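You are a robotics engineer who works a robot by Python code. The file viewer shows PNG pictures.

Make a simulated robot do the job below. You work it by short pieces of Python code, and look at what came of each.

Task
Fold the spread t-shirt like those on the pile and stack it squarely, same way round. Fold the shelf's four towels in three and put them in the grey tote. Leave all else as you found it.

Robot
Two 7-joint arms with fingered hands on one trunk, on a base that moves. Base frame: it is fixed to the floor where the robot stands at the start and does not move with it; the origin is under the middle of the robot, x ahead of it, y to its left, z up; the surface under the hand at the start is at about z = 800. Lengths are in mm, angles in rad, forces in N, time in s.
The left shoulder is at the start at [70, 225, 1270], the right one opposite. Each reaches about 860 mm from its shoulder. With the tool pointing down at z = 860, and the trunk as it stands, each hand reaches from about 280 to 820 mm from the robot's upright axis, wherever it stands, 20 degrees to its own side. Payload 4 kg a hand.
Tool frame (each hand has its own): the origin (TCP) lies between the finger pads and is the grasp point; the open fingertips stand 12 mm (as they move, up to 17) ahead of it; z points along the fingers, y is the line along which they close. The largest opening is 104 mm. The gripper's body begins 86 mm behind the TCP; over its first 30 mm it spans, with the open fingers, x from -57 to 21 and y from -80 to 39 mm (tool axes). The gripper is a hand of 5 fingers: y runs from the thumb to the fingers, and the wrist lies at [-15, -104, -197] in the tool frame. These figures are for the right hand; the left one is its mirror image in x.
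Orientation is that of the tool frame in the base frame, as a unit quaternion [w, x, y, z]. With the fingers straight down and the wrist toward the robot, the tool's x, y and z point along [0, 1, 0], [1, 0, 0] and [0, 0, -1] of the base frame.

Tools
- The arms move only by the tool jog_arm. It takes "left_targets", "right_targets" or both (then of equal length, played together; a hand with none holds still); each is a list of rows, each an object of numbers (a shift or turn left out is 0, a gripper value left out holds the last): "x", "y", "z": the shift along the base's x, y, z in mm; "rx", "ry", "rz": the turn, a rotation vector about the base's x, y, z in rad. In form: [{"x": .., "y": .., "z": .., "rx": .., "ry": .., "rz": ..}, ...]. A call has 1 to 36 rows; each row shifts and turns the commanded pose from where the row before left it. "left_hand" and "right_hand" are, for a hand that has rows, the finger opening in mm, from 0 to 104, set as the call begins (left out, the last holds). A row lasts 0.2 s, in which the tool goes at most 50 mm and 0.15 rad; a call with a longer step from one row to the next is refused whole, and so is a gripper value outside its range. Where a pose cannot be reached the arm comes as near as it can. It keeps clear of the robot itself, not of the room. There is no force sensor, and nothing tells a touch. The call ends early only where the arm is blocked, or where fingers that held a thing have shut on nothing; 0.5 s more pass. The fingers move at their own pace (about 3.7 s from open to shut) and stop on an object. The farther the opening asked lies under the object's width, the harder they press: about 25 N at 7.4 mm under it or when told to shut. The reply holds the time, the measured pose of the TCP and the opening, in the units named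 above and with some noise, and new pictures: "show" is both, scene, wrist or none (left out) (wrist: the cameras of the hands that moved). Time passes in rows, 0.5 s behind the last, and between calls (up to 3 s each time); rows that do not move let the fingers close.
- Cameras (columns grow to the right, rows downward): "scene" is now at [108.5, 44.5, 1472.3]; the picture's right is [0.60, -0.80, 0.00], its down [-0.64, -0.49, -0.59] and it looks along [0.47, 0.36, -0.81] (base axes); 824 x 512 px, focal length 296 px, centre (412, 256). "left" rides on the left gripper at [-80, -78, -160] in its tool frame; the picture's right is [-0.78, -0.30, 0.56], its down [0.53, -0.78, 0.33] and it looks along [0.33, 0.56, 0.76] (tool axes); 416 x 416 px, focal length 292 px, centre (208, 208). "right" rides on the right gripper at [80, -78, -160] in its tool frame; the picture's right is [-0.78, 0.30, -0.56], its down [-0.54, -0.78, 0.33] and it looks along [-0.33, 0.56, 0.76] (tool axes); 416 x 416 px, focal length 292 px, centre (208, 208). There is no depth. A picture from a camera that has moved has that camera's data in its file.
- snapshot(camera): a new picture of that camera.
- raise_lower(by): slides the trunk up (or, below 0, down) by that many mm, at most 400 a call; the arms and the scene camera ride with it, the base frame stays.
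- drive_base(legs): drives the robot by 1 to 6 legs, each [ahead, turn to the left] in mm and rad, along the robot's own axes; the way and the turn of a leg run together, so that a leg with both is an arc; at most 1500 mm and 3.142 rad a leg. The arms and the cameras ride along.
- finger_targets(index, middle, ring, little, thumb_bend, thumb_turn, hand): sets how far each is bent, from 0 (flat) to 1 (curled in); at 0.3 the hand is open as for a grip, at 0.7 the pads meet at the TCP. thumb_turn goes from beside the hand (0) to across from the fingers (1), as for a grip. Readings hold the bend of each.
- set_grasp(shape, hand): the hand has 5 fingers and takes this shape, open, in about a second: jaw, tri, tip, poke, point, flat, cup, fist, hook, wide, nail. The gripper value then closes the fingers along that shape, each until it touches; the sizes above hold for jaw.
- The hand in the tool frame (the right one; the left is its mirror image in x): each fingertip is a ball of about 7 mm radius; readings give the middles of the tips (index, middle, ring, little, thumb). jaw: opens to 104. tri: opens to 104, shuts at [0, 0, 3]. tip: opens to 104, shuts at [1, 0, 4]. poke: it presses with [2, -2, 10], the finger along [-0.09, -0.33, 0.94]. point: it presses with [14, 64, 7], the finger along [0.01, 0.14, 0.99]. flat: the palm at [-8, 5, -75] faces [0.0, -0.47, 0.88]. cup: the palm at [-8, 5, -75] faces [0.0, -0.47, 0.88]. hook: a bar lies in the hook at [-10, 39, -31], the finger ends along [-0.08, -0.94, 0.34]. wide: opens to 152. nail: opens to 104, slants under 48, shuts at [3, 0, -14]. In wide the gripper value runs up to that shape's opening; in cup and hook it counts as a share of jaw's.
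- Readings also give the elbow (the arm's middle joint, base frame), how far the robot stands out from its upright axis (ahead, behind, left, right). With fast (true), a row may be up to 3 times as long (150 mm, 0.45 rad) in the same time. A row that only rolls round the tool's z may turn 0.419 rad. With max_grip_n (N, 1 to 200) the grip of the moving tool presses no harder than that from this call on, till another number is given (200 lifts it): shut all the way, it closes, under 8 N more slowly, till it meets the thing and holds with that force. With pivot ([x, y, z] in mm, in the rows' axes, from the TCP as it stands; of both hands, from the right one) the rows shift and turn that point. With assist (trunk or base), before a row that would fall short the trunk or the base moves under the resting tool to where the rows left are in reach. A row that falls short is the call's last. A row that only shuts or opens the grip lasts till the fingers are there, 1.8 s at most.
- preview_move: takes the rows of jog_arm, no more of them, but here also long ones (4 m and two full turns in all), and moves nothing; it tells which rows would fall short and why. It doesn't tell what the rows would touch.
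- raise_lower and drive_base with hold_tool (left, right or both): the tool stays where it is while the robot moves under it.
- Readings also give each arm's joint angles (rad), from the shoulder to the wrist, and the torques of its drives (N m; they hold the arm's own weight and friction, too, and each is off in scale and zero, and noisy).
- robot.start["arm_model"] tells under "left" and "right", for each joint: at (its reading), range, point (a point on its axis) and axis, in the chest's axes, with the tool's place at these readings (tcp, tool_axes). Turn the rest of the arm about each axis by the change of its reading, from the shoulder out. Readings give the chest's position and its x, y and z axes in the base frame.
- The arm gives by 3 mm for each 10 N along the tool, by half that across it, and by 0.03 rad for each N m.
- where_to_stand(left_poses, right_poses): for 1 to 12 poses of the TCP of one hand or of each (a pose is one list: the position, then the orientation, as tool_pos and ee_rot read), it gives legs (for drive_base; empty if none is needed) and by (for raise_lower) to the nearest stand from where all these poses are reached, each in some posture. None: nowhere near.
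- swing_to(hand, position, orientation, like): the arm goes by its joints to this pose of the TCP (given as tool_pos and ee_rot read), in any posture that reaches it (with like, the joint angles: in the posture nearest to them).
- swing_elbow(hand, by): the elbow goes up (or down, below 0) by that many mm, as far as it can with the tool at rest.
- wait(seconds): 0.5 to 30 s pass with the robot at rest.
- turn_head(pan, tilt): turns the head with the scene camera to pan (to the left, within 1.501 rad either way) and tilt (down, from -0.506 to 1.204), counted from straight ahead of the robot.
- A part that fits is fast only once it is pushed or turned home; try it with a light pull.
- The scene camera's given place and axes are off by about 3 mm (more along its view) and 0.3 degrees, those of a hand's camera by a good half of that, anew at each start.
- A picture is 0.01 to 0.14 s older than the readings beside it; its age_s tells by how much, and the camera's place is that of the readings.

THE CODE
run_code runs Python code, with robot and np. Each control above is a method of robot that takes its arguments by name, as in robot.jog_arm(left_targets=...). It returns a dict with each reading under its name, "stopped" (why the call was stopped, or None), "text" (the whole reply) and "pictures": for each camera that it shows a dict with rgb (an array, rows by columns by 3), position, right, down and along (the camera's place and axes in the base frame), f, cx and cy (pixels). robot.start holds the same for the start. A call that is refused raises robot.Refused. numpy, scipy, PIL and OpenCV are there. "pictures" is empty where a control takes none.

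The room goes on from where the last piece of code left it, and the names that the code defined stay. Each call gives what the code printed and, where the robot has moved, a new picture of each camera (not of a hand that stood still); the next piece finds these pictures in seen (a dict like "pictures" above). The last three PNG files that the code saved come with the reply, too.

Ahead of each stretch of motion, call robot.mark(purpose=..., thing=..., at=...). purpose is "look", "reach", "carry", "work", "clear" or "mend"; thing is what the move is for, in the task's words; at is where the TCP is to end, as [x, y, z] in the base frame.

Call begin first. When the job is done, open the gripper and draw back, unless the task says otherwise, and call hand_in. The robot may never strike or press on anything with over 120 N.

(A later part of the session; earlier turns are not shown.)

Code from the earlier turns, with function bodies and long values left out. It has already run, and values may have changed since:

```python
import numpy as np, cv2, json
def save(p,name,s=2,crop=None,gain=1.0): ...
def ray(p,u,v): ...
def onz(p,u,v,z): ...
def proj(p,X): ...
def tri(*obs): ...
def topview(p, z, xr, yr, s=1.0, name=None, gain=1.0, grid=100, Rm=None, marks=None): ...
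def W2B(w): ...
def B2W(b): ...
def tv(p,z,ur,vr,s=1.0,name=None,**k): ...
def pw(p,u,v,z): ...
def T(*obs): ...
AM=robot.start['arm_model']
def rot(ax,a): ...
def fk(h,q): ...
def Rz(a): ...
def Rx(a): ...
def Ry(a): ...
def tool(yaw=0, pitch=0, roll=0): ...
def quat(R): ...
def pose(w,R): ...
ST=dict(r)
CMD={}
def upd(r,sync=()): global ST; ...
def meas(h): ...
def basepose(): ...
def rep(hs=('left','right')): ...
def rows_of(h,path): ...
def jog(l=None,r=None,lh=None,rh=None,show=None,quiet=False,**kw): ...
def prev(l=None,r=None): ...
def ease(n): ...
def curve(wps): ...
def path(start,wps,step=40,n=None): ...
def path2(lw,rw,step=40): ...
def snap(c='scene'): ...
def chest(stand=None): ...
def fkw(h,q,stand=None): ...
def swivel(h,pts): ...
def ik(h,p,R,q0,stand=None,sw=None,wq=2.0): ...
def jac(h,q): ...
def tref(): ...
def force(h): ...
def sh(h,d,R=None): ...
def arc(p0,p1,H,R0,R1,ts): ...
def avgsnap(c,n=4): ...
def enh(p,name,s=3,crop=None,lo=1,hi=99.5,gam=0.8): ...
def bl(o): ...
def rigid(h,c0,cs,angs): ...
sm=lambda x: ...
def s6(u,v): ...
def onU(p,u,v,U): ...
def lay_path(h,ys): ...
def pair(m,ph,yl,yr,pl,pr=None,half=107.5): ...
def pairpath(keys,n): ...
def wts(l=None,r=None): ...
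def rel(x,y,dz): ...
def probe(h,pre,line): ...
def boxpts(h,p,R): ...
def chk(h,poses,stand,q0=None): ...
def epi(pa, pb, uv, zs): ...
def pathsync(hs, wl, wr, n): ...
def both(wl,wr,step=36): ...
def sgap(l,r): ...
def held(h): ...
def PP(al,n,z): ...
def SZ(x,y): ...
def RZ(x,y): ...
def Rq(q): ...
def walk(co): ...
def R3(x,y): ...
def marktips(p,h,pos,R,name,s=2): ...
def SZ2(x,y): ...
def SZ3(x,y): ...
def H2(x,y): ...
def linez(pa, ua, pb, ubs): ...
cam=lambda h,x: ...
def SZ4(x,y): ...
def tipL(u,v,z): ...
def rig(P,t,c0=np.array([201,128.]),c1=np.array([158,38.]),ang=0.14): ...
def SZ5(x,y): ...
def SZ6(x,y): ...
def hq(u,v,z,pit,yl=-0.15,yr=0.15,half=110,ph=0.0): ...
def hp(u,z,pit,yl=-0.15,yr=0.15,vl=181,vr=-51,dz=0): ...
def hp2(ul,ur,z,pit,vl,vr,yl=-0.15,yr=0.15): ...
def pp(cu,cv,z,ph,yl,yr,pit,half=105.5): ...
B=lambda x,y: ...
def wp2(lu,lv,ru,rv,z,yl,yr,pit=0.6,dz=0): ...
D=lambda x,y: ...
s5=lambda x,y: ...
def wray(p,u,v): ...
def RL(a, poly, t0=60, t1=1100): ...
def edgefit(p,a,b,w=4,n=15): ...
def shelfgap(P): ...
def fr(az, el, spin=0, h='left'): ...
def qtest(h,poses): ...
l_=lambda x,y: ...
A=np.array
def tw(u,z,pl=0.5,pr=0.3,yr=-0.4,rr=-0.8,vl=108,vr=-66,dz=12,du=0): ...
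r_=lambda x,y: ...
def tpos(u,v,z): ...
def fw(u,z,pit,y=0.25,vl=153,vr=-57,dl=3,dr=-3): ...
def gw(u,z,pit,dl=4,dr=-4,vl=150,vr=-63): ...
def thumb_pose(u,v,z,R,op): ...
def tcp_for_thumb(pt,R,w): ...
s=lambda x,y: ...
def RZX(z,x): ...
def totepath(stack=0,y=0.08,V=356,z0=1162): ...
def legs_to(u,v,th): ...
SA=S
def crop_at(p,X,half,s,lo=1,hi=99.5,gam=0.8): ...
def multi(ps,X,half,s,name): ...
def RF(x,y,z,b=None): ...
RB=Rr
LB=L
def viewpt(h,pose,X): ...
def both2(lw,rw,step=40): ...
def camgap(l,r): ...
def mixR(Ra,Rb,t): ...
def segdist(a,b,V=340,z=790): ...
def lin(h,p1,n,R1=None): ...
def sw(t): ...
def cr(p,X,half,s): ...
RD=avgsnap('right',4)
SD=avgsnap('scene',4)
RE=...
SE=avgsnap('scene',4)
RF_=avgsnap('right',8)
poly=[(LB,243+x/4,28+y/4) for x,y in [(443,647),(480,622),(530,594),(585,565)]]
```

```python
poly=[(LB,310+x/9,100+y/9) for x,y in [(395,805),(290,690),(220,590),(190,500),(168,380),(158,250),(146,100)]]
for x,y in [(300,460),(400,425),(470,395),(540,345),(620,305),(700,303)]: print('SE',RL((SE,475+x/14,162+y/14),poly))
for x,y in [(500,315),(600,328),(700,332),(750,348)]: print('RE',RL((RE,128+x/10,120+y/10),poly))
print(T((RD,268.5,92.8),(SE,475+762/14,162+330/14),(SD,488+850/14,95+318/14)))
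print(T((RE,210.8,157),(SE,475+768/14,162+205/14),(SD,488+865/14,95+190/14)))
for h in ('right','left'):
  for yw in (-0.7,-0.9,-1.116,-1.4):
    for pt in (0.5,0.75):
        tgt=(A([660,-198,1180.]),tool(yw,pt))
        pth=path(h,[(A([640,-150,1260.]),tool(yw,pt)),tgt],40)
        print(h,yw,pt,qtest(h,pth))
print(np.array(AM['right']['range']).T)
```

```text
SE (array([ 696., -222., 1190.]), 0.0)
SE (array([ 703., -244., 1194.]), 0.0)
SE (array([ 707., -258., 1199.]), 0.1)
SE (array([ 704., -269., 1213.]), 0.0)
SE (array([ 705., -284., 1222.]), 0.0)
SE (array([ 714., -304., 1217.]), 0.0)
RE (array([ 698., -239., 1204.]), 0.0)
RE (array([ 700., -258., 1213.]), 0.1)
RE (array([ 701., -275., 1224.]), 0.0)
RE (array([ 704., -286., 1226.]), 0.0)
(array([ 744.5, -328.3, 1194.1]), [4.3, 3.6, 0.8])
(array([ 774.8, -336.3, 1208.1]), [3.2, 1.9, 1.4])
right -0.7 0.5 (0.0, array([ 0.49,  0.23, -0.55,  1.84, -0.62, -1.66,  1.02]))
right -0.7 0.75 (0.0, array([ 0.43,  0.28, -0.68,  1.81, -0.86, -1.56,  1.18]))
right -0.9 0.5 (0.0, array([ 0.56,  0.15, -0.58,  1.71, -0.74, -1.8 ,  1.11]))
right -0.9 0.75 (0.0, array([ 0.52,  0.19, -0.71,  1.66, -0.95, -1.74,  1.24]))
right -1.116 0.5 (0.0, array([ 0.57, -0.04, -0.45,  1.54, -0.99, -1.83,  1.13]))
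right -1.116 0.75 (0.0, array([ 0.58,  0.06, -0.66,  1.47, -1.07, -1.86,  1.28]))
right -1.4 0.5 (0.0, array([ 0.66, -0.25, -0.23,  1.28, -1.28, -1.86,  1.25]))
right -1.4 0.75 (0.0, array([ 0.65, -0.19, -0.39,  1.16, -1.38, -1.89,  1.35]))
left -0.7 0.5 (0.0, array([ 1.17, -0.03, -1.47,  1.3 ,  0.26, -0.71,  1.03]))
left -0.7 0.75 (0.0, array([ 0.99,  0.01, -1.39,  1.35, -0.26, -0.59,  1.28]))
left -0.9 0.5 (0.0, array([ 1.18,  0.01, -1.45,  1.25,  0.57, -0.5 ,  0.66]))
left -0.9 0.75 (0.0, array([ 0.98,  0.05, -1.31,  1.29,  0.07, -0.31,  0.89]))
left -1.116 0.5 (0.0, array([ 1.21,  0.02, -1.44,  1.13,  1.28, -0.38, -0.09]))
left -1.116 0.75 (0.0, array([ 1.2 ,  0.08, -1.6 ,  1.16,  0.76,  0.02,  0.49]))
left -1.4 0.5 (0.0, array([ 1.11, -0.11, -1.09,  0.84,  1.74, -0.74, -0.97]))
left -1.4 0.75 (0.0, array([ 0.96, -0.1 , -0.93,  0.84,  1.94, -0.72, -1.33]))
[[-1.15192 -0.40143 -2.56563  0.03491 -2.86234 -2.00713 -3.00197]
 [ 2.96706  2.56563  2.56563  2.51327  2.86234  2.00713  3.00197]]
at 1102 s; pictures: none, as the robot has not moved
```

```python
yg=-1.0;dg=A([np.cos(yg),np.sin(yg),0]);Mg=A([659.4,-186.2,0]);Rg=tool(yg,0.9)
def tg(s,z,op=50): return thumb_pose(*(Mg+s*dg)[:2],z,Rg,op)
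rw=[(A([610,-135,1265.]),tool(-0.65,0.75)),tg(-26,1176)]
lw=[(A([690,330,1370.]),tool(-0.1,0.3)),(A([540,270,1340.]),tool(-0.35,0.6))]
l,r=both2(lw,rw,34);print(len(l),camgap(l,r),r[-1][0]);o=prev(l,r)
q=np.array(ST['right_joint angles'])
for p_,R_ in r: q,e,pts=ik('right',p_,R_,q)
print(np.round(pts))
if 'every row' in o['text']:
    robot.mark(purpose='reach',thing='corner of the green towel',at=list(W2B(tg(10,1166)[0])))
    o=jog(l=l,r=r,rh=50)
    pr=avgsnap('right',4);enh(pr,'a.png',4,(90,150,330,390));ps=avgsnap('scene',4);save(ps,'b.png',7,(440,190,600,320));pl=avgsnap('left',4);enh(pl,'c.png',2)
```

```text
10 280 [ 655.54527623 -180.19662343 1203.79547639]
every row is in reach
left fingertips at the last pose, as now bent (base frame): [[413.0, 453.0, 1352.0], [413.0, 470.0, 1352.0], [410.0, 486.0, 1355.0], [404.0, 500.0, 1366.0], [372.0, 457.0, 1325.0]]
right fingertips at the last pose, as now bent (base frame): [[689.0, 83.0, 1220.0], [679.0, 69.0, 1220.0], [668.0, 57.0, 1223.0], [652.0, 50.0, 1232.0], [662.0, 95.0, 1185.0]]
[[ 124. -129. 1438.]
 [ 125. -199. 1438.]
 [ 178. -209. 1355.]
 [ 315. -220. 1168.]
 [ 389. -152. 1181.]
 [ 524.   -4. 1245.]
 [ 554.  -50. 1243.]]
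t 1105.1 stop None base [5.327e+01 2.312e+01 2.000e-02] chest z 1438.3
  left [ 537.2  269.9 1341.2] err [-2.8 -0.1  1.2] [-0.001 -0.003 -0.002] w 33.6 elb [ 146.  581. 1435.] q [ 1.18  1.54 -1.15  2.44  0.62 -0.64  1.04] tq [ 6.6  3.8  6.4 -0.3 -0.5  0.6 -0. ]
  right [ 653.5 -180.2 1204.4] err [-2.   0.   0.6] [-0.001 -0.002  0.002] w 49.4 elb [ 309. -216. 1164.] q [ 0.55  0.1  -0.76  1.57 -1.17 -1.81  1.25] tq [10.  -1.3  3.2  4.  -0.8  0.5 -0.1]
at 1105 s; pictures: scene, right, left, a.png, b.png, c.png
```

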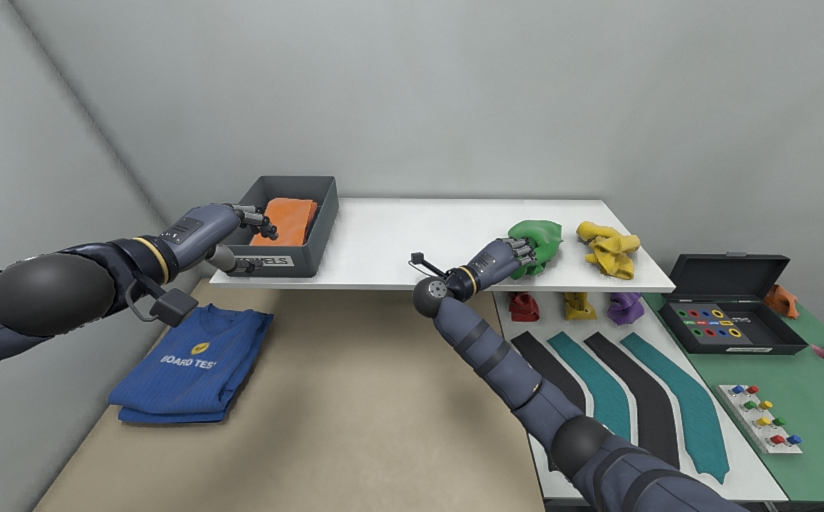

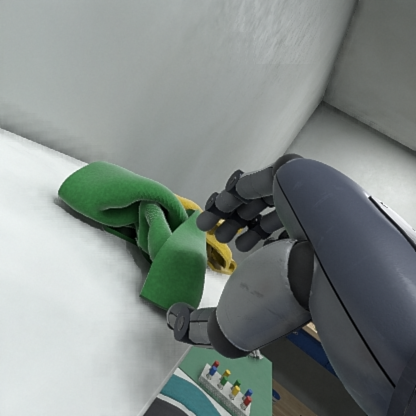

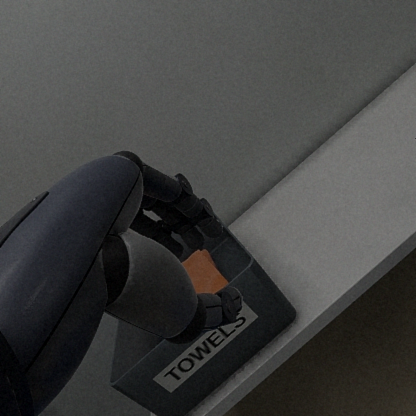

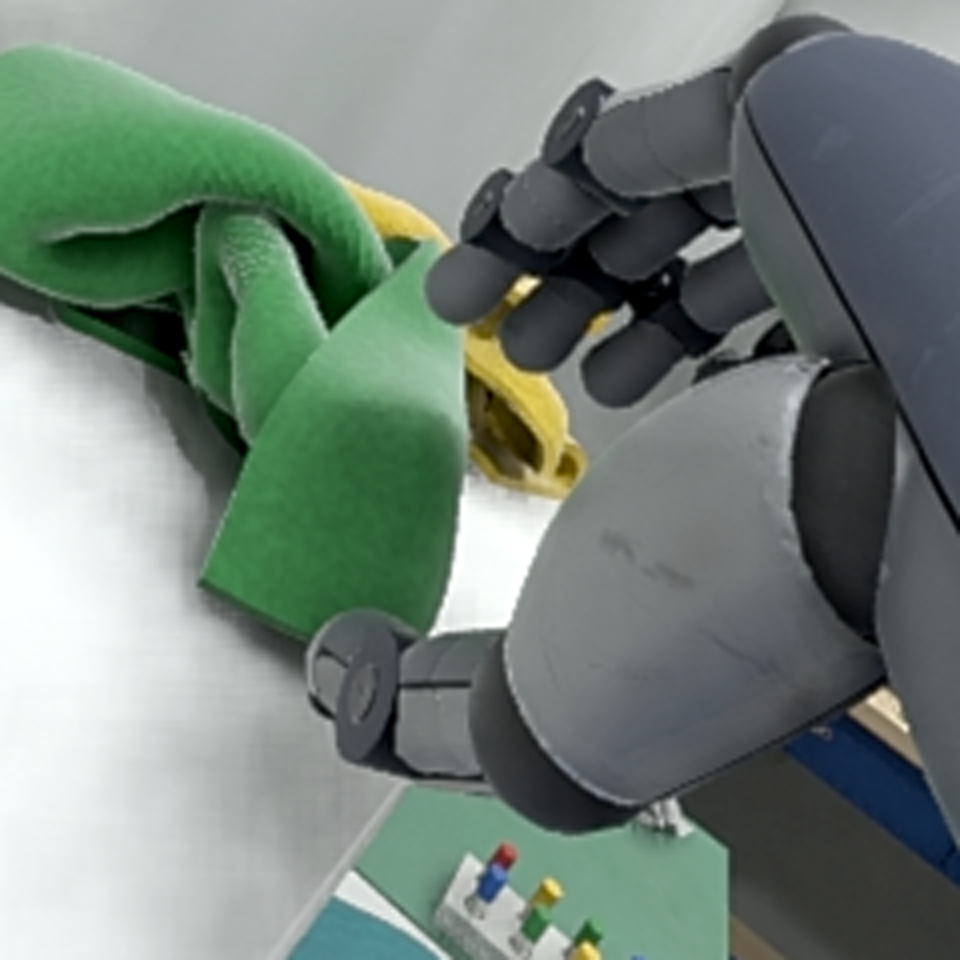

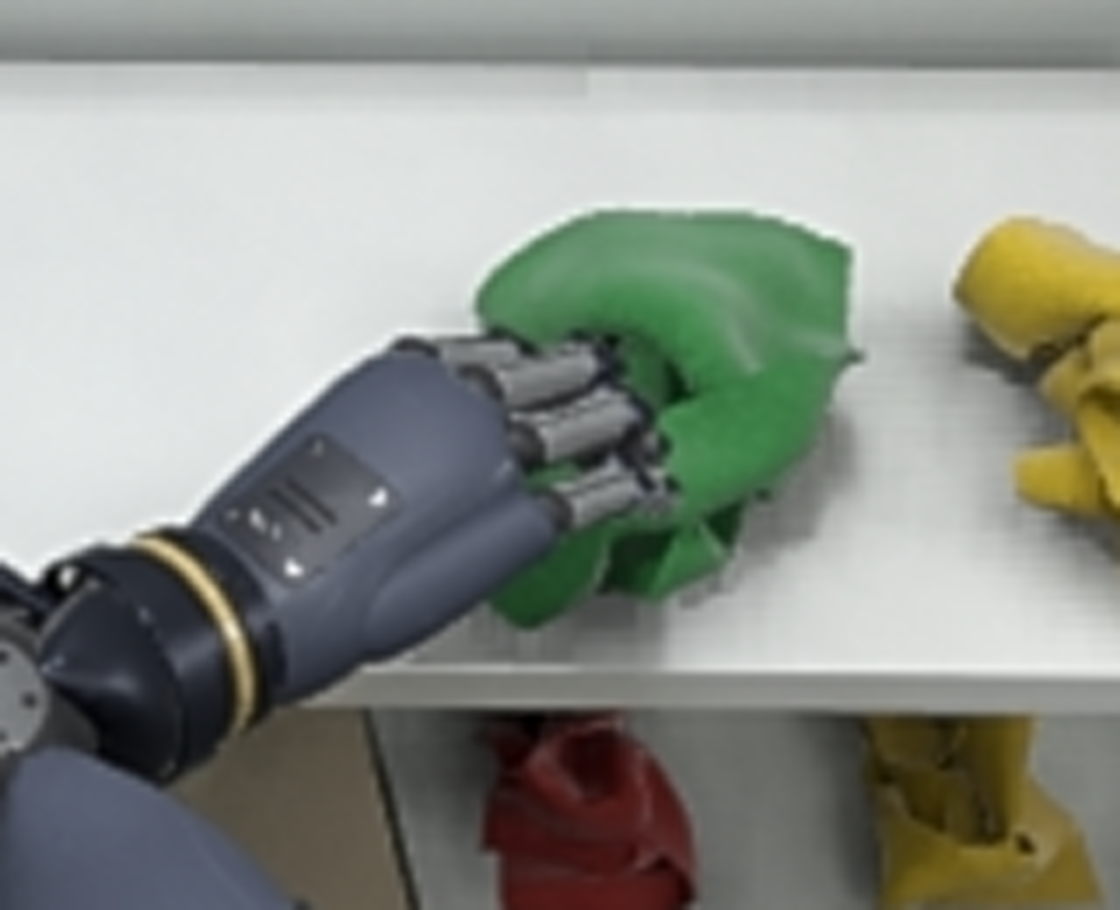

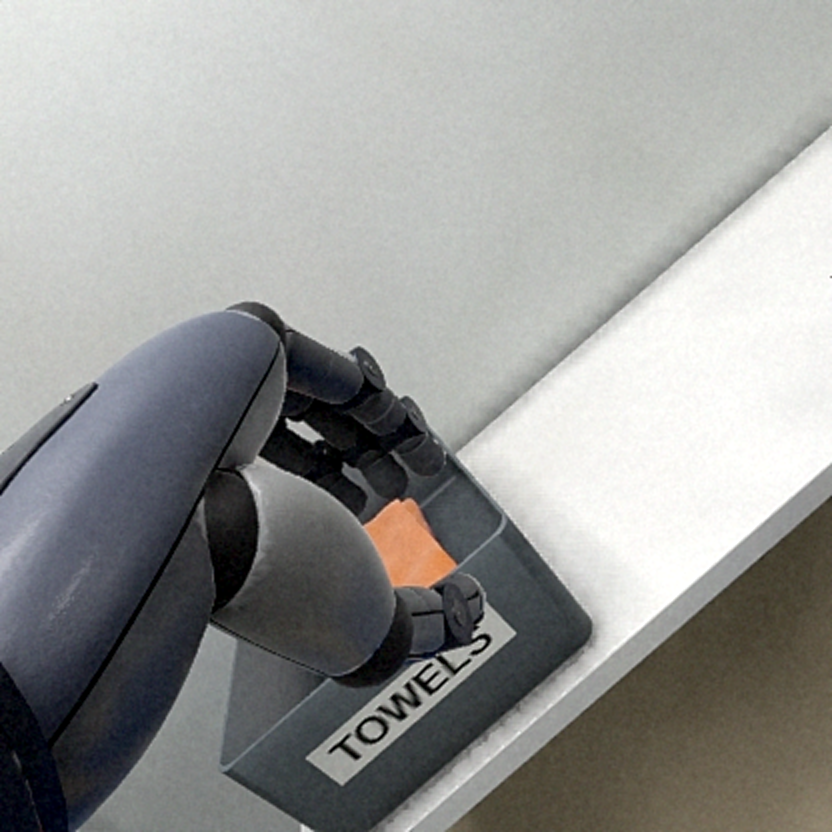

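```python
RG=pr
print('corner',T((RF_,128.75,259.6),(RG,140,295.5)),T((RD,207.2,64.2),(RG,140,295.5)))
poly=[(RF_,115+x/8,185+y/8) for x,y in [(110,597),(118,660),(135,720),(160,780),(190,833)]]
for x,y in [(230,600),(270,620),(305,638)]: print(RL((RG,90+x/4,150+y/4),poly))
poly=[(RD,195+x/10,40+y/10) for x,y in [(122,242),(150,265),(185,280),(205,320),(225,368)]]
for x,y in [(230,600),(270,620),(305,638)]: print(RL((RG,90+x/4,150+y/4),poly))
enh(RG,'a.png',12,(125,270,205,335),gam=0.6)
P,R_=meas('right');print(P+R_@np.array(ST['right_fingertips'])[4],np.array(ST['right_fingertips']))
# shelf edge check
print(pw(RG,90+400/4,150+785/4,1159),pw(RG,90+280/4,150+945/4,1159))
```

```text
corner (array([ 674.7, -180.3, 1160.7]), [0.2, 0.2]) (array([ 674.1, -179.5, 1162.4]), [1.4, 1.4])
(array([ 669., -181., 1161.]), 0.1)
(array([ 661., -182., 1162.]), 0.1)
(array([ 655., -184., 1163.]), 0.0)
(array([ 668., -178., 1163.]), 1.2)
(array([ 660., -177., 1165.]), 0.1)
(array([ 654., -179., 1165.]), 0.0)
[ 643.47186457 -165.1917681  1175.95139215] [[  6.3  32.3   3.7]
 [-10.3  32.1   3.5]
 [-27.   33.3   0. ]
 [-42.4  34.  -11.8]
 [ -0.4 -33.5   3.5]]
[ 627.9 -175.2 1159. ] [ 627.8 -124.  1159. ]
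at 1105 s; pictures: a.png
```

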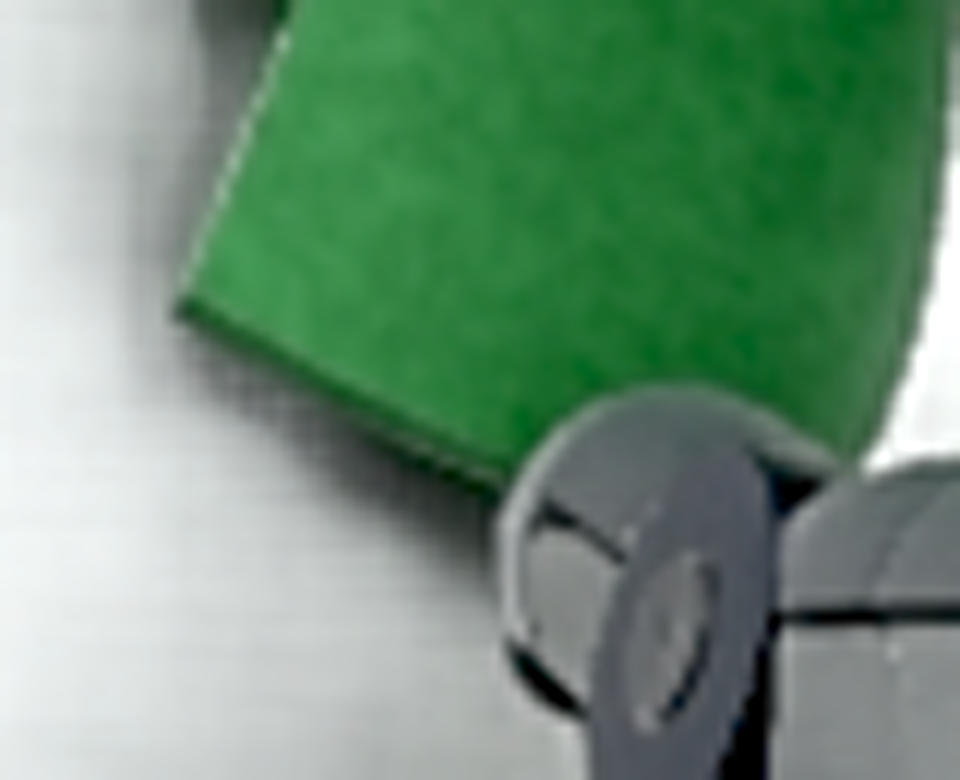

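```python
poly=[(RF_,115+x/8,185+y/8) for x,y in [(110,597),(200,553),(300,505),(400,478),(500,474),(620,480),(740,482)]]
Es=[]
for x,y in [(200,582),(215,540),(232,497),(250,450),(275,410),(305,362),(345,315)]:
    X,e=RL((RG,90+x/4,150+y/4),poly);Es.append(X);print(X,e)
# the rolled part behind the far edge
poly=[(RF_,115+x/8,185+y/8) for x,y in [(450,465),(470,435),(520,395),(570,350),(590,325)]]
for x,y in [(243,435),(232,380),(235,320),(220,260)]: print('roll',RL((RG,90+x/4,150+y/4),poly))
tv(RF_,1170,(620,800),(-320,-140),5,'a.png')
```

```text
[ 675. -180. 1160.] 0.4
[ 678. -185. 1166.] 0.0
[ 681. -190. 1172.] 0.1
[ 685. -197. 1178.] 0.0
[ 688. -203. 1185.] 0.1
[ 692. -216. 1193.] 0.0
[ 698. -240. 1202.] 0.0
roll (array([ 697., -224., 1171.]), 13.7)
roll (array([ 706., -227., 1178.]), 4.7)
roll (array([ 714., -228., 1189.]), 0.1)
roll (array([ 729., -238., 1195.]), 0.0)
at 1105 s; pictures: a.png
```

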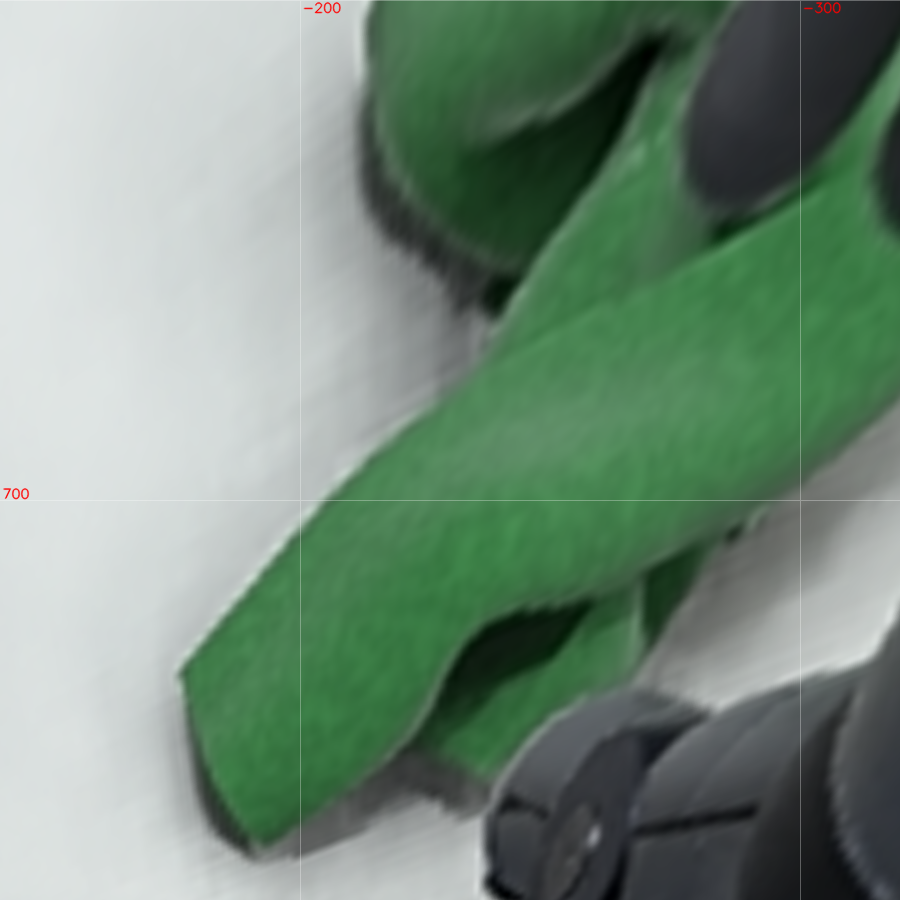

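```python
def tips(op,h='right'):
    s=1 if h=='right' else -1;a=op/2+7.5
    return A([[6.3*s,a,3.7],[-10.5*s,a,3.5],[-27*s,a+1,0],[-42.4*s,a+1.5,-11.8],[0,-a-1,3.5]])
Ee=A([684.3,-195.7,1167.]);yb=0.33;db=A([np.cos(yb),np.sin(yb),0])
for pt,ro in [(-0.45,0.5),(-0.6,0.5),(-0.6,0.4)]:
    Rb=tool(yb,pt,ro);P=Ee+14*db-Rb@tips(34)[0]
    print(pt,ro,P.round(1));print((P+tips(34)@Rb.T).round(0))
    pth=path('right',[(A([655,-175,1235.]),tool(-0.5,0.4,0.15)),(P+A([0,8,40]),Rb),(P,Rb)],36)
    print(len(pth),qtest('right',pth),cam('right',(P,Rb)).round(),(P+Rb@A([-15,-104,-197])).round())
```

```text
-0.45 0.5 [ 677.8 -196.7 1182.3]
[[ 698. -191. 1167.]
 [ 702. -205. 1175.]
 [ 709. -217. 1186.]
 [ 717. -223. 1202.]
 [ 653. -201. 1189.]]
17 (0.0, array([ 0.9 ,  0.17, -0.51,  1.35,  0.01, -1.91, -0.09])) [ 627.  -50. 1300.] [ 640. -111. 1385.]
-0.6 0.5 [ 679.6 -194.6 1184.8]
[[ 698. -191. 1167.]
 [ 702. -205. 1175.]
 [ 709. -217. 1185.]
 [ 719. -223. 1201.]
 [ 656. -197. 1195.]]
18 (0.0, array([ 0.93, -0.04, -0.25,  1.15, -0.34, -1.94, -0.28])) [ 654.  -40. 1301.] [ 673.  -98. 1386.]
-0.6 0.4 [ 680.1 -196.3 1185. ]
[[ 698. -191. 1167.]
 [ 703. -206. 1174.]
 [ 710. -218. 1182.]
 [ 720. -226. 1197.]
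 [ 657. -200. 1196.]]
18 (0.1, array([ 0.95, -0.07, -0.14,  1.13, -0.33, -1.94, -0.33])) [ 659.  -53. 1316.] [ 681. -120. 1395.]
at 1105 s; pictures: none, as the robot has not moved
```

```python
Rb=tool(yb,-0.55,0.5);P=Ee+15*db-Rb@tips(34)[0]+A([2,0,0])
r=path('right',[(A([660,-178,1232.]),tool(-0.55,0.45,0.15)),(P+A([3,8,36]),tool(0.15,-0.35,0.42)),(P+A([0,1,6]),Rb)],40)
print(len(r));o=prev(r=r)
print([round((p_+tips(40)@R_.T)[:,2].min()) for p_,R_ in r])
if 'every row' in o['text']:
    robot.mark(purpose='reach',thing='corner of the green towel',at=list(W2B(P-10*db)))
    o=jog(r=r,rh=34)
    pr=avgsnap('right',4);enh(pr,'a.png',5,(110,170,300,360));ps=avgsnap('scene',4);save(ps,'b.png',7,(440,190,600,320))
```

```text
15
every row is in reach
right fingertips at the last pose, as now bent (base frame): [[723.0, 99.0, 1171.0], [733.0, 88.0, 1179.0], [744.0, 80.0, 1189.0], [755.0, 79.0, 1205.0], [675.0, 71.0, 1204.0]]
[1183, 1191, 1200, 1209, 1215, 1218, 1220, 1222, 1224, 1221, 1215, 1209, 1199, 1180, 1172]
t 1108.6 stop None base [5.327e+01 2.312e+01 2.000e-02] chest z 1438.5
  right [ 679.8 -194.5 1190.4] err [-2.  -0.5  0.4] [-0.    -0.001 -0.001] w 35.0 elb [ 407. -225. 1267.] q [ 0.97  0.12 -0.5   1.22 -0.02 -1.96 -0.1 ] tq [14.3 -0.6  3.5  4.2 -0.4  0.4 -0.1]
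at 1109 s; pictures: scene, right, a.png, b.png
```

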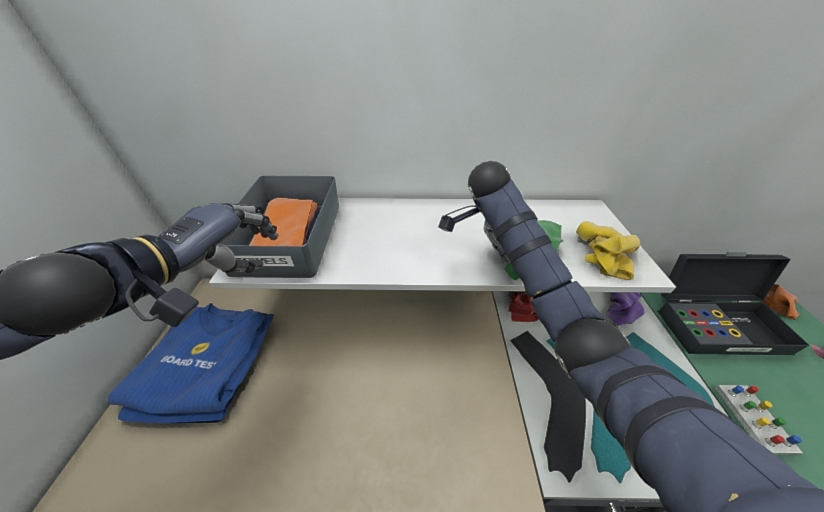

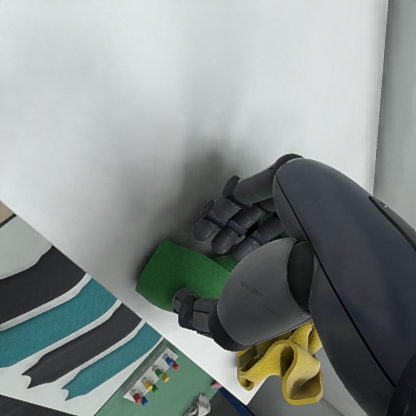

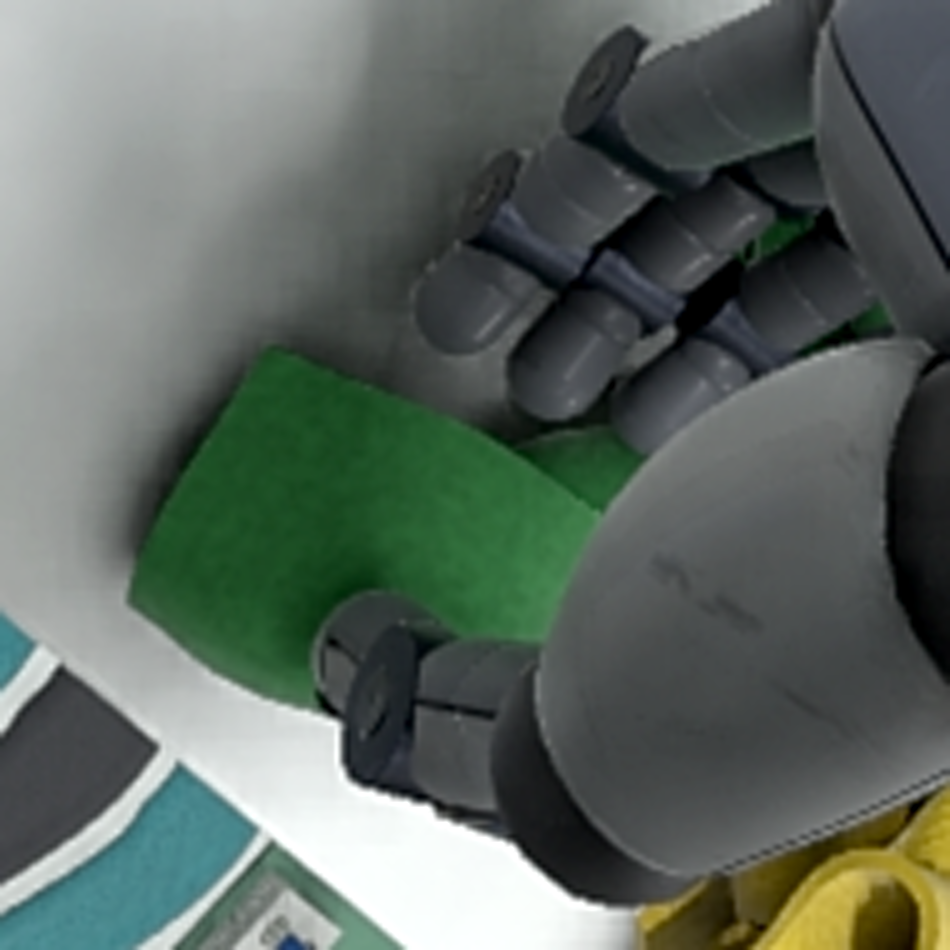

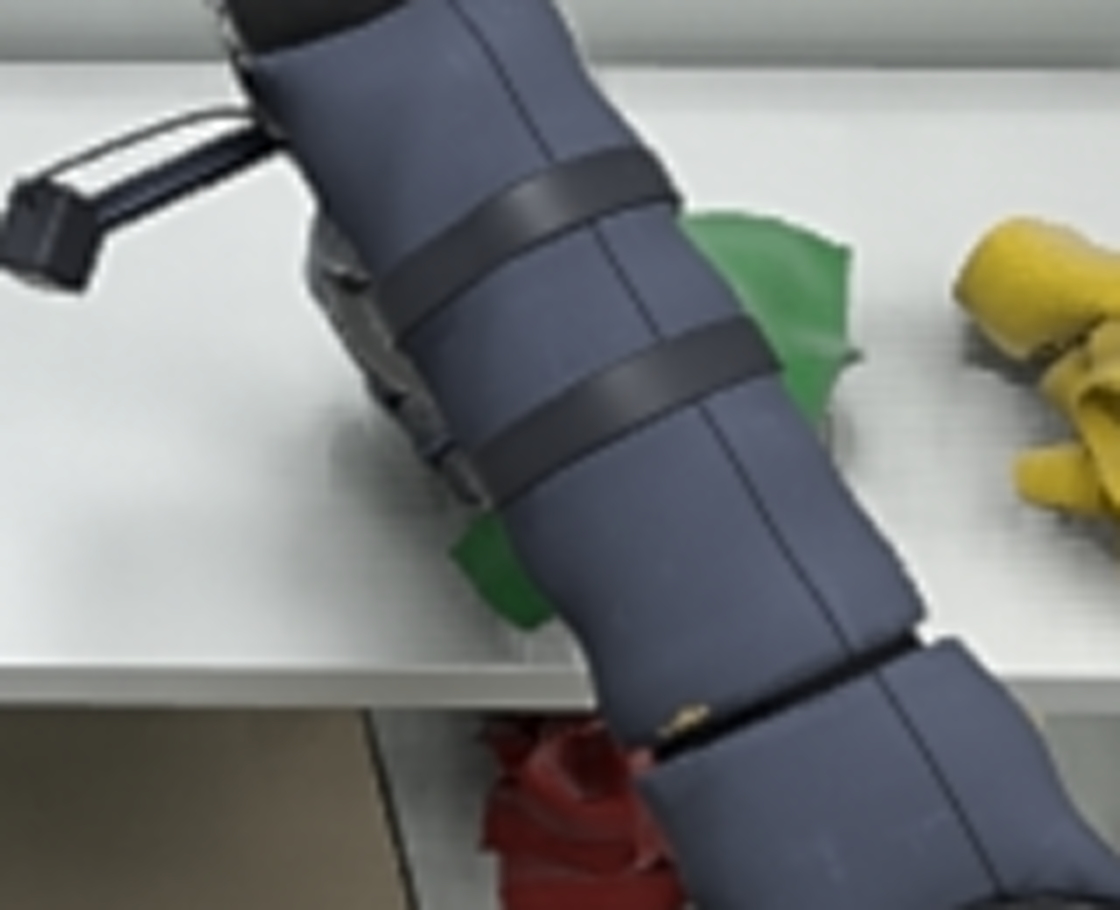

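```python
r=[(P+A([0,1,0]),Rb),(P+A([0,1,-0.5])-6*db,Rb),(P+A([0,1.5,-0.5])-13*db,Rb),(P+A([0,2,-0.5])-20*db,Rb)]
o=jog(r=r)
pr=avgsnap('right',4);enh(pr,'a.png',5,(110,170,300,360))
```

```text
t 1109.8 stop None base [5.327e+01 2.312e+01 2.000e-02] chest z 1438.5
  right [ 661.  -199.8 1184.6] err [-1.9 -0.3  1.1] [ 0.003 -0.004 -0.   ] w 35.0 elb [ 395. -235. 1251.] q [ 0.91  0.15 -0.49  1.33 -0.02 -2.   -0.1 ] tq [13.8 -0.5  3.4  3.3 -0.4  0.1 -0. ]
at 1111 s; pictures: scene, right, a.png
```

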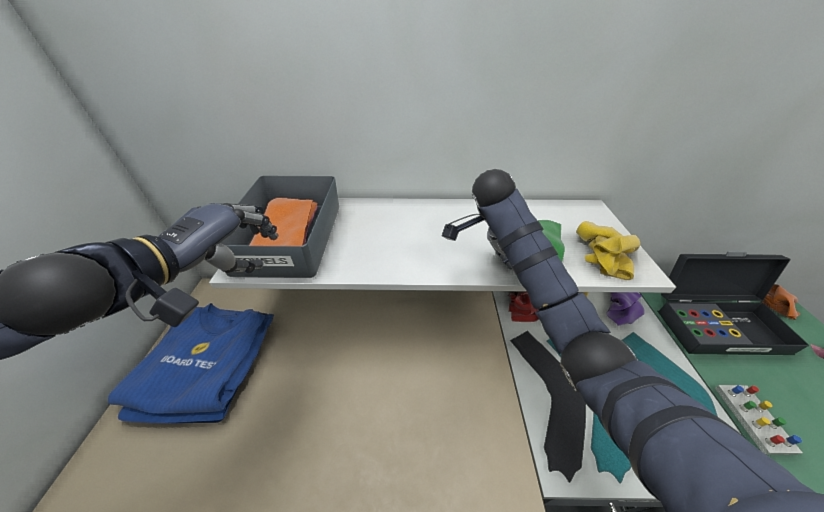

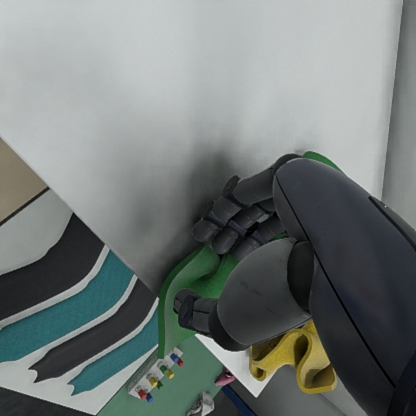

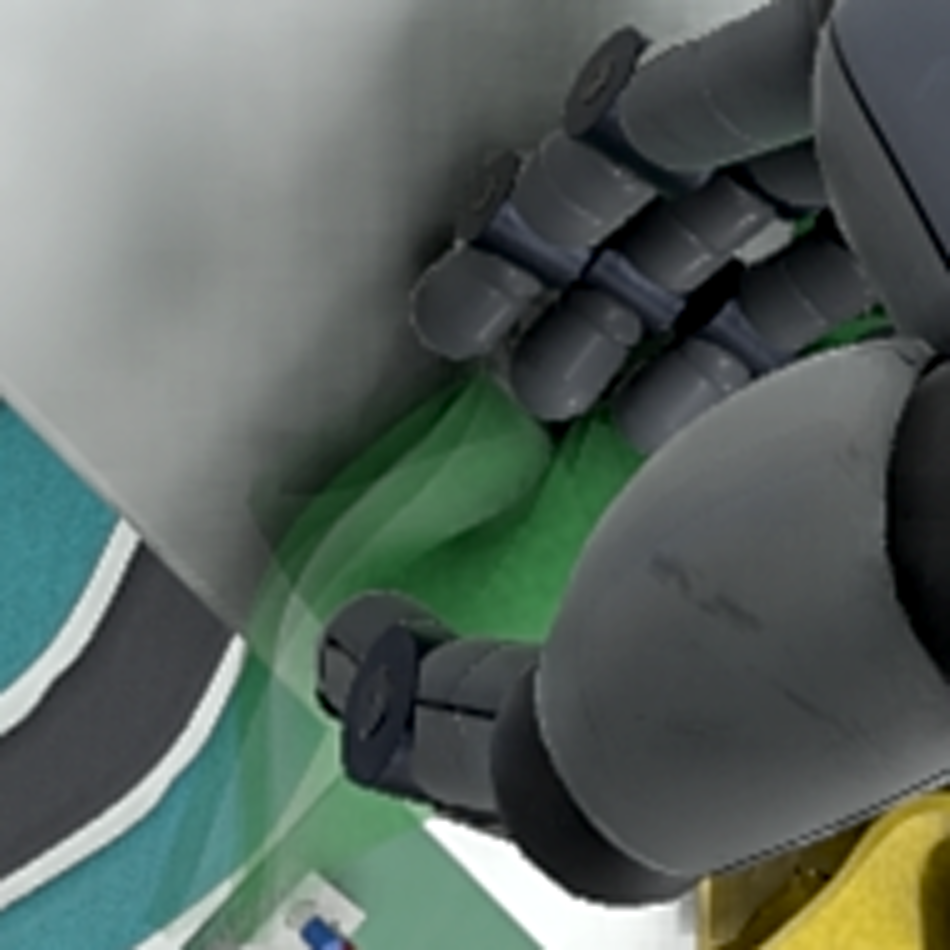

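```python
pr=avgsnap('right',4);enh(pr,'a.png',4,(90,170,330,410));ps=avgsnap('scene',4);save(ps,'b.png',7,(440,190,600,340));RH=pr
```

```text
at 1111 s; pictures: a.png, b.png
```

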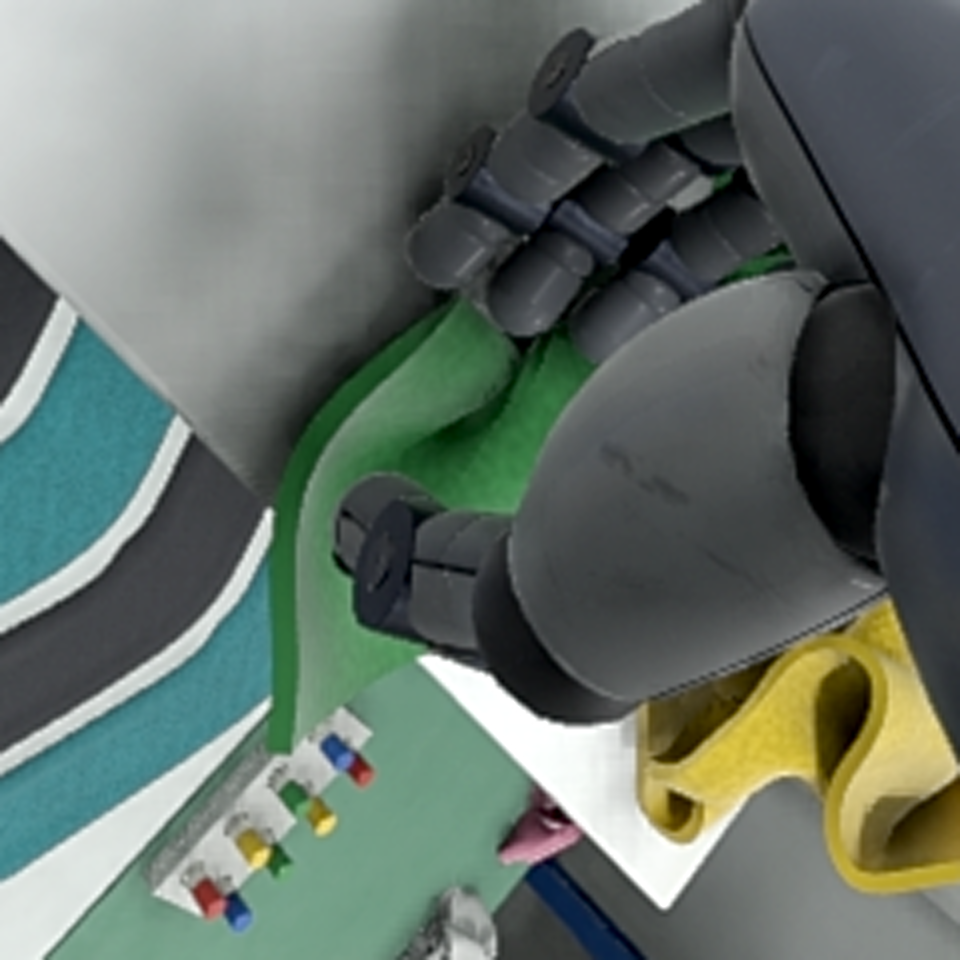

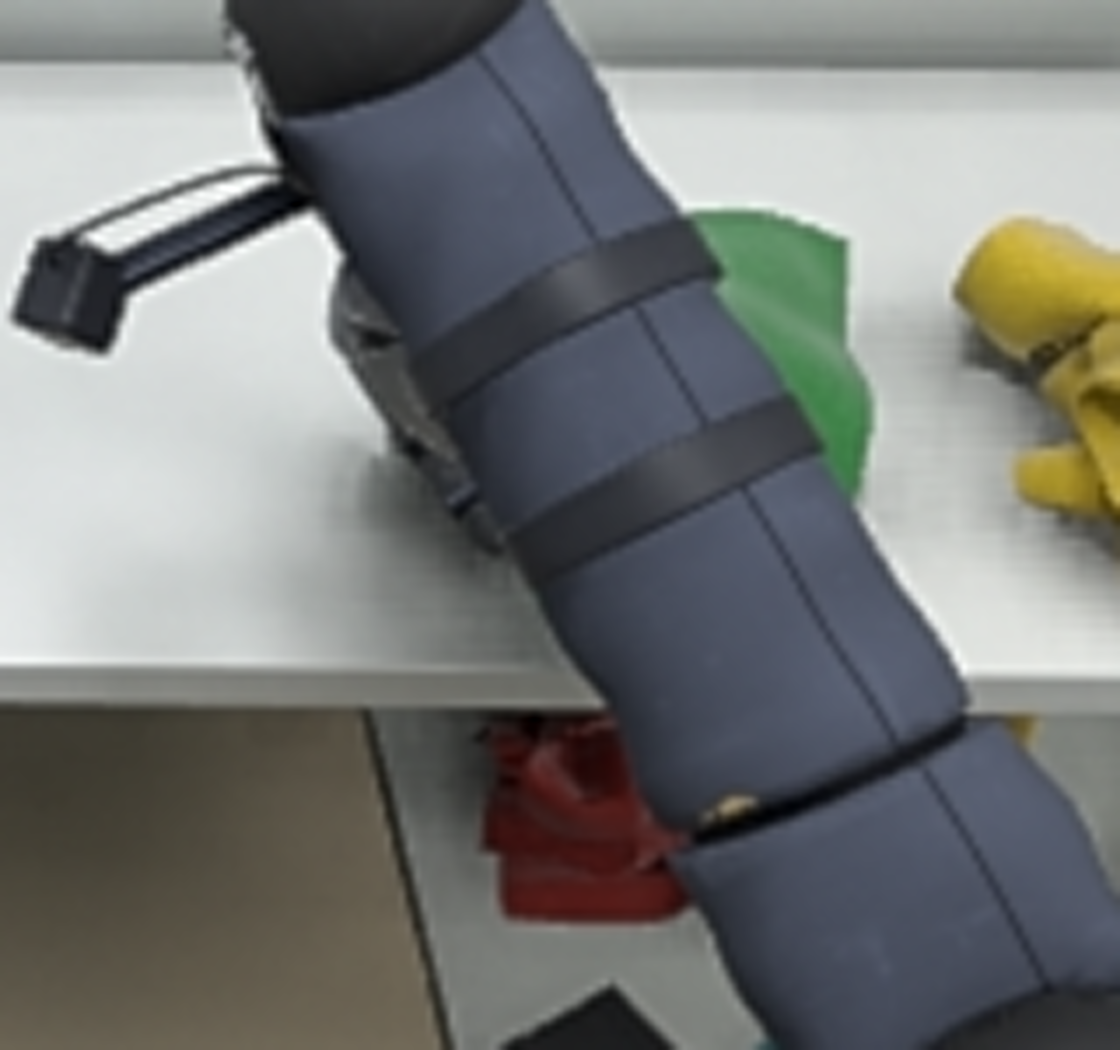

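```python
print([pw(RH,160,357.5,z) for z in (1185,1170,1155,1140,1125)])
print([pw(RH,90+420/4,170+657/4,z) for z in (1180,1165)],[pw(RH,90+465/4,170+298/4,z) for z in (1180,1165)])
robot.mark(purpose='mend',thing='corner of the green towel (flap flipped open)',at=list(W2B([545,-215,1215])))
P1=CMD['right'][0]
r=path('right',[(P1+A([2,8,40]),tool(0.3,-0.4,0.42)),(A([600,-195,1255.]),tool(0.1,0.3,0.15)),(A([530,-215,1215.]),tool(-0.1,0.85))],36)
print(len(r));o=prev(r=r)
if 'every row' in o['text']:
    o=jog(r=r,rh=46)
    pr=avgsnap('right',4);enh(pr,'a.png',4,(70,130,310,370));ps=avgsnap('scene',4);save(ps,'b.png',7,(440,190,600,340))
```

```text
[array([ 599.7, -238.5, 1185. ]), array([ 596.3, -263.1, 1170. ]), array([ 592.9, -287.6, 1155. ]), array([ 589.5, -312.2, 1140. ]), array([ 586. , -336.7, 1125. ])]
[array([ 626.5, -262.1, 1180. ]), array([ 626.5, -288.5, 1165. ])] [array([ 671.4, -195.1, 1180. ]), array([ 676.9, -213.3, 1165. ])]
14
every row is in reach
right fingertips at the last pose, as now bent (base frame): [[587.0, 19.0, 1231.0], [591.0, 2.0, 1231.0], [593.0, -14.0, 1235.0], [591.0, -31.0, 1244.0], [557.0, 3.0, 1196.0]]
t 1114.2 stop None base [5.327e+01 2.312e+01 2.000e-02] chest z 1438.8
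  right [ 528.5 -214.8 1215.4] err [-1.5  0.2  0.4] [ 0.002 -0.004  0.   ] w 45.4 elb [  40. -278. 1129.] q [-0.33  0.24 -0.06  2.46 -0.36 -0.69  0.52] tq [ 2.8  2.2  2.4  4.5 -0.4  1.3  0. ]
at 1114 s; pictures: scene, right, a.png, b.png
```

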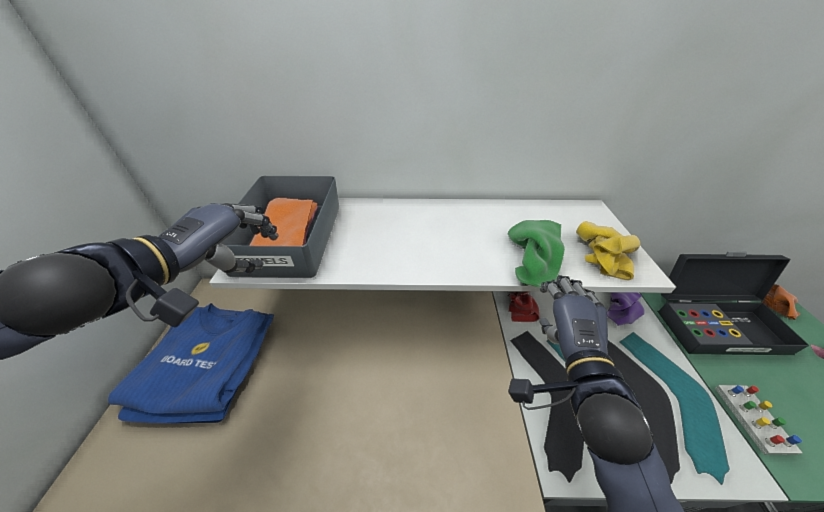

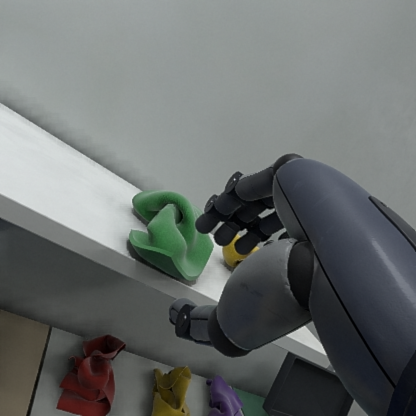

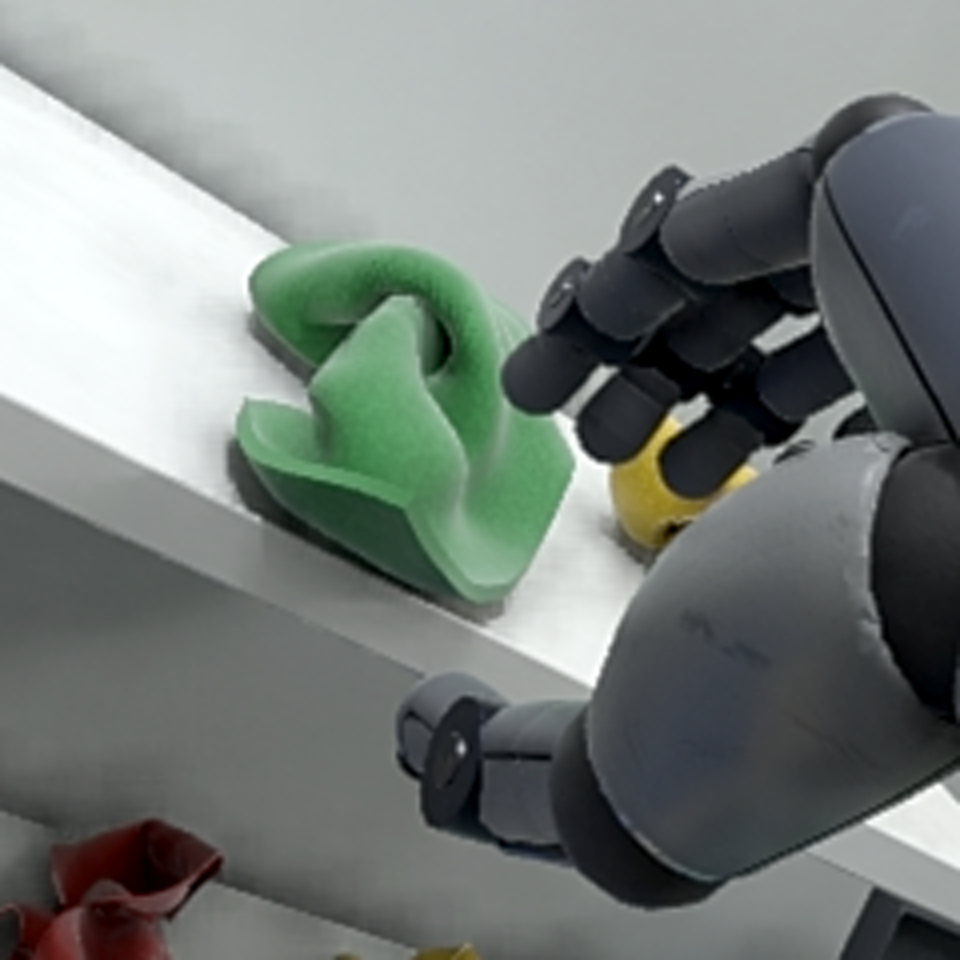

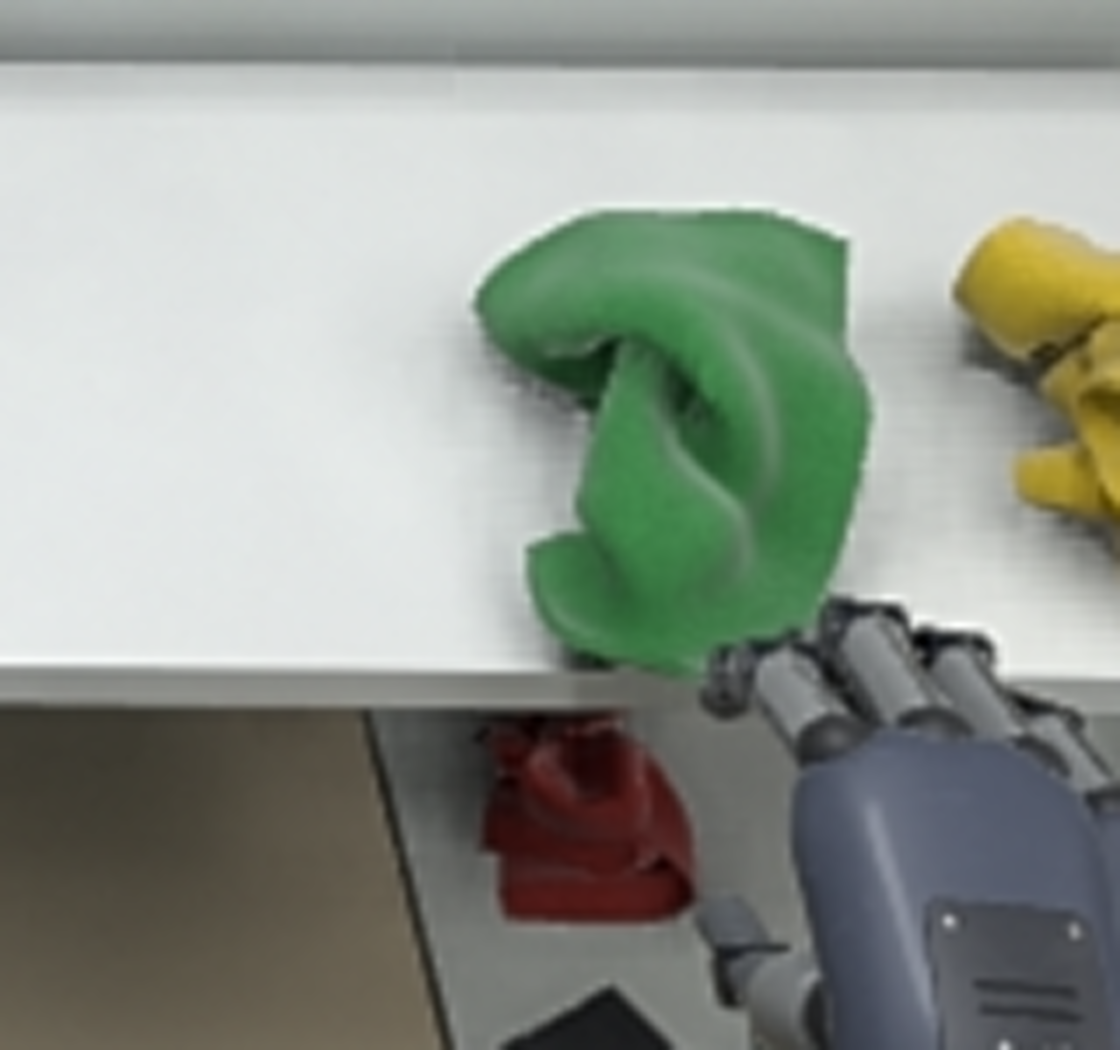

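```python
RI=pr;SI=ps
print('K',T((RI,171.8,255.5),(SI,540,286.9)),T((RI,171.8,255.5),(RH,160,357.5)))
print('L',T((RI,70+247/4,130+400/4),(SI,440+528/7,190+548/7)))
poly=[(SI,440+x/7,190+y/7) for x,y in [(528,548),(530,590),(548,630),(590,655),(640,666),(700,678)]]
for x,y in [(370,490),(330,478),(290,470),(255,455)]: print(RL((RI,70+x/4,130+y/4),poly))
poly=[(RH,90+x/4,170+y/4) for x,y in [(285,750),(340,705),(420,657)]]
for x,y in [(420,530),(440,560),(462,585)]: print(RL((RI,70+x/4,130+y/4),poly))
enh(RI,'a.png',9,(118,180,228,295),gam=0.8)
```

```text
K (array([ 598.1, -231.2, 1188. ]), [4.6, 4.6]) (array([ 600.9, -228.6, 1188.6]), [2.2, 2.2])
L (array([ 670.3, -204.9, 1168.7]), [2.1, 2.1])
(array([ 606., -221., 1183.]), 0.0)
(array([ 613., -214., 1179.]), 0.0)
(array([ 625., -209., 1172.]), 0.0)
(array([ 647., -206., 1164.]), 0.0)
(array([ 600., -234., 1183.]), 7.7)
(array([ 599., -242., 1179.]), 5.8)
(array([ 598., -250., 1176.]), 2.8)
at 1114 s; pictures: a.png
```

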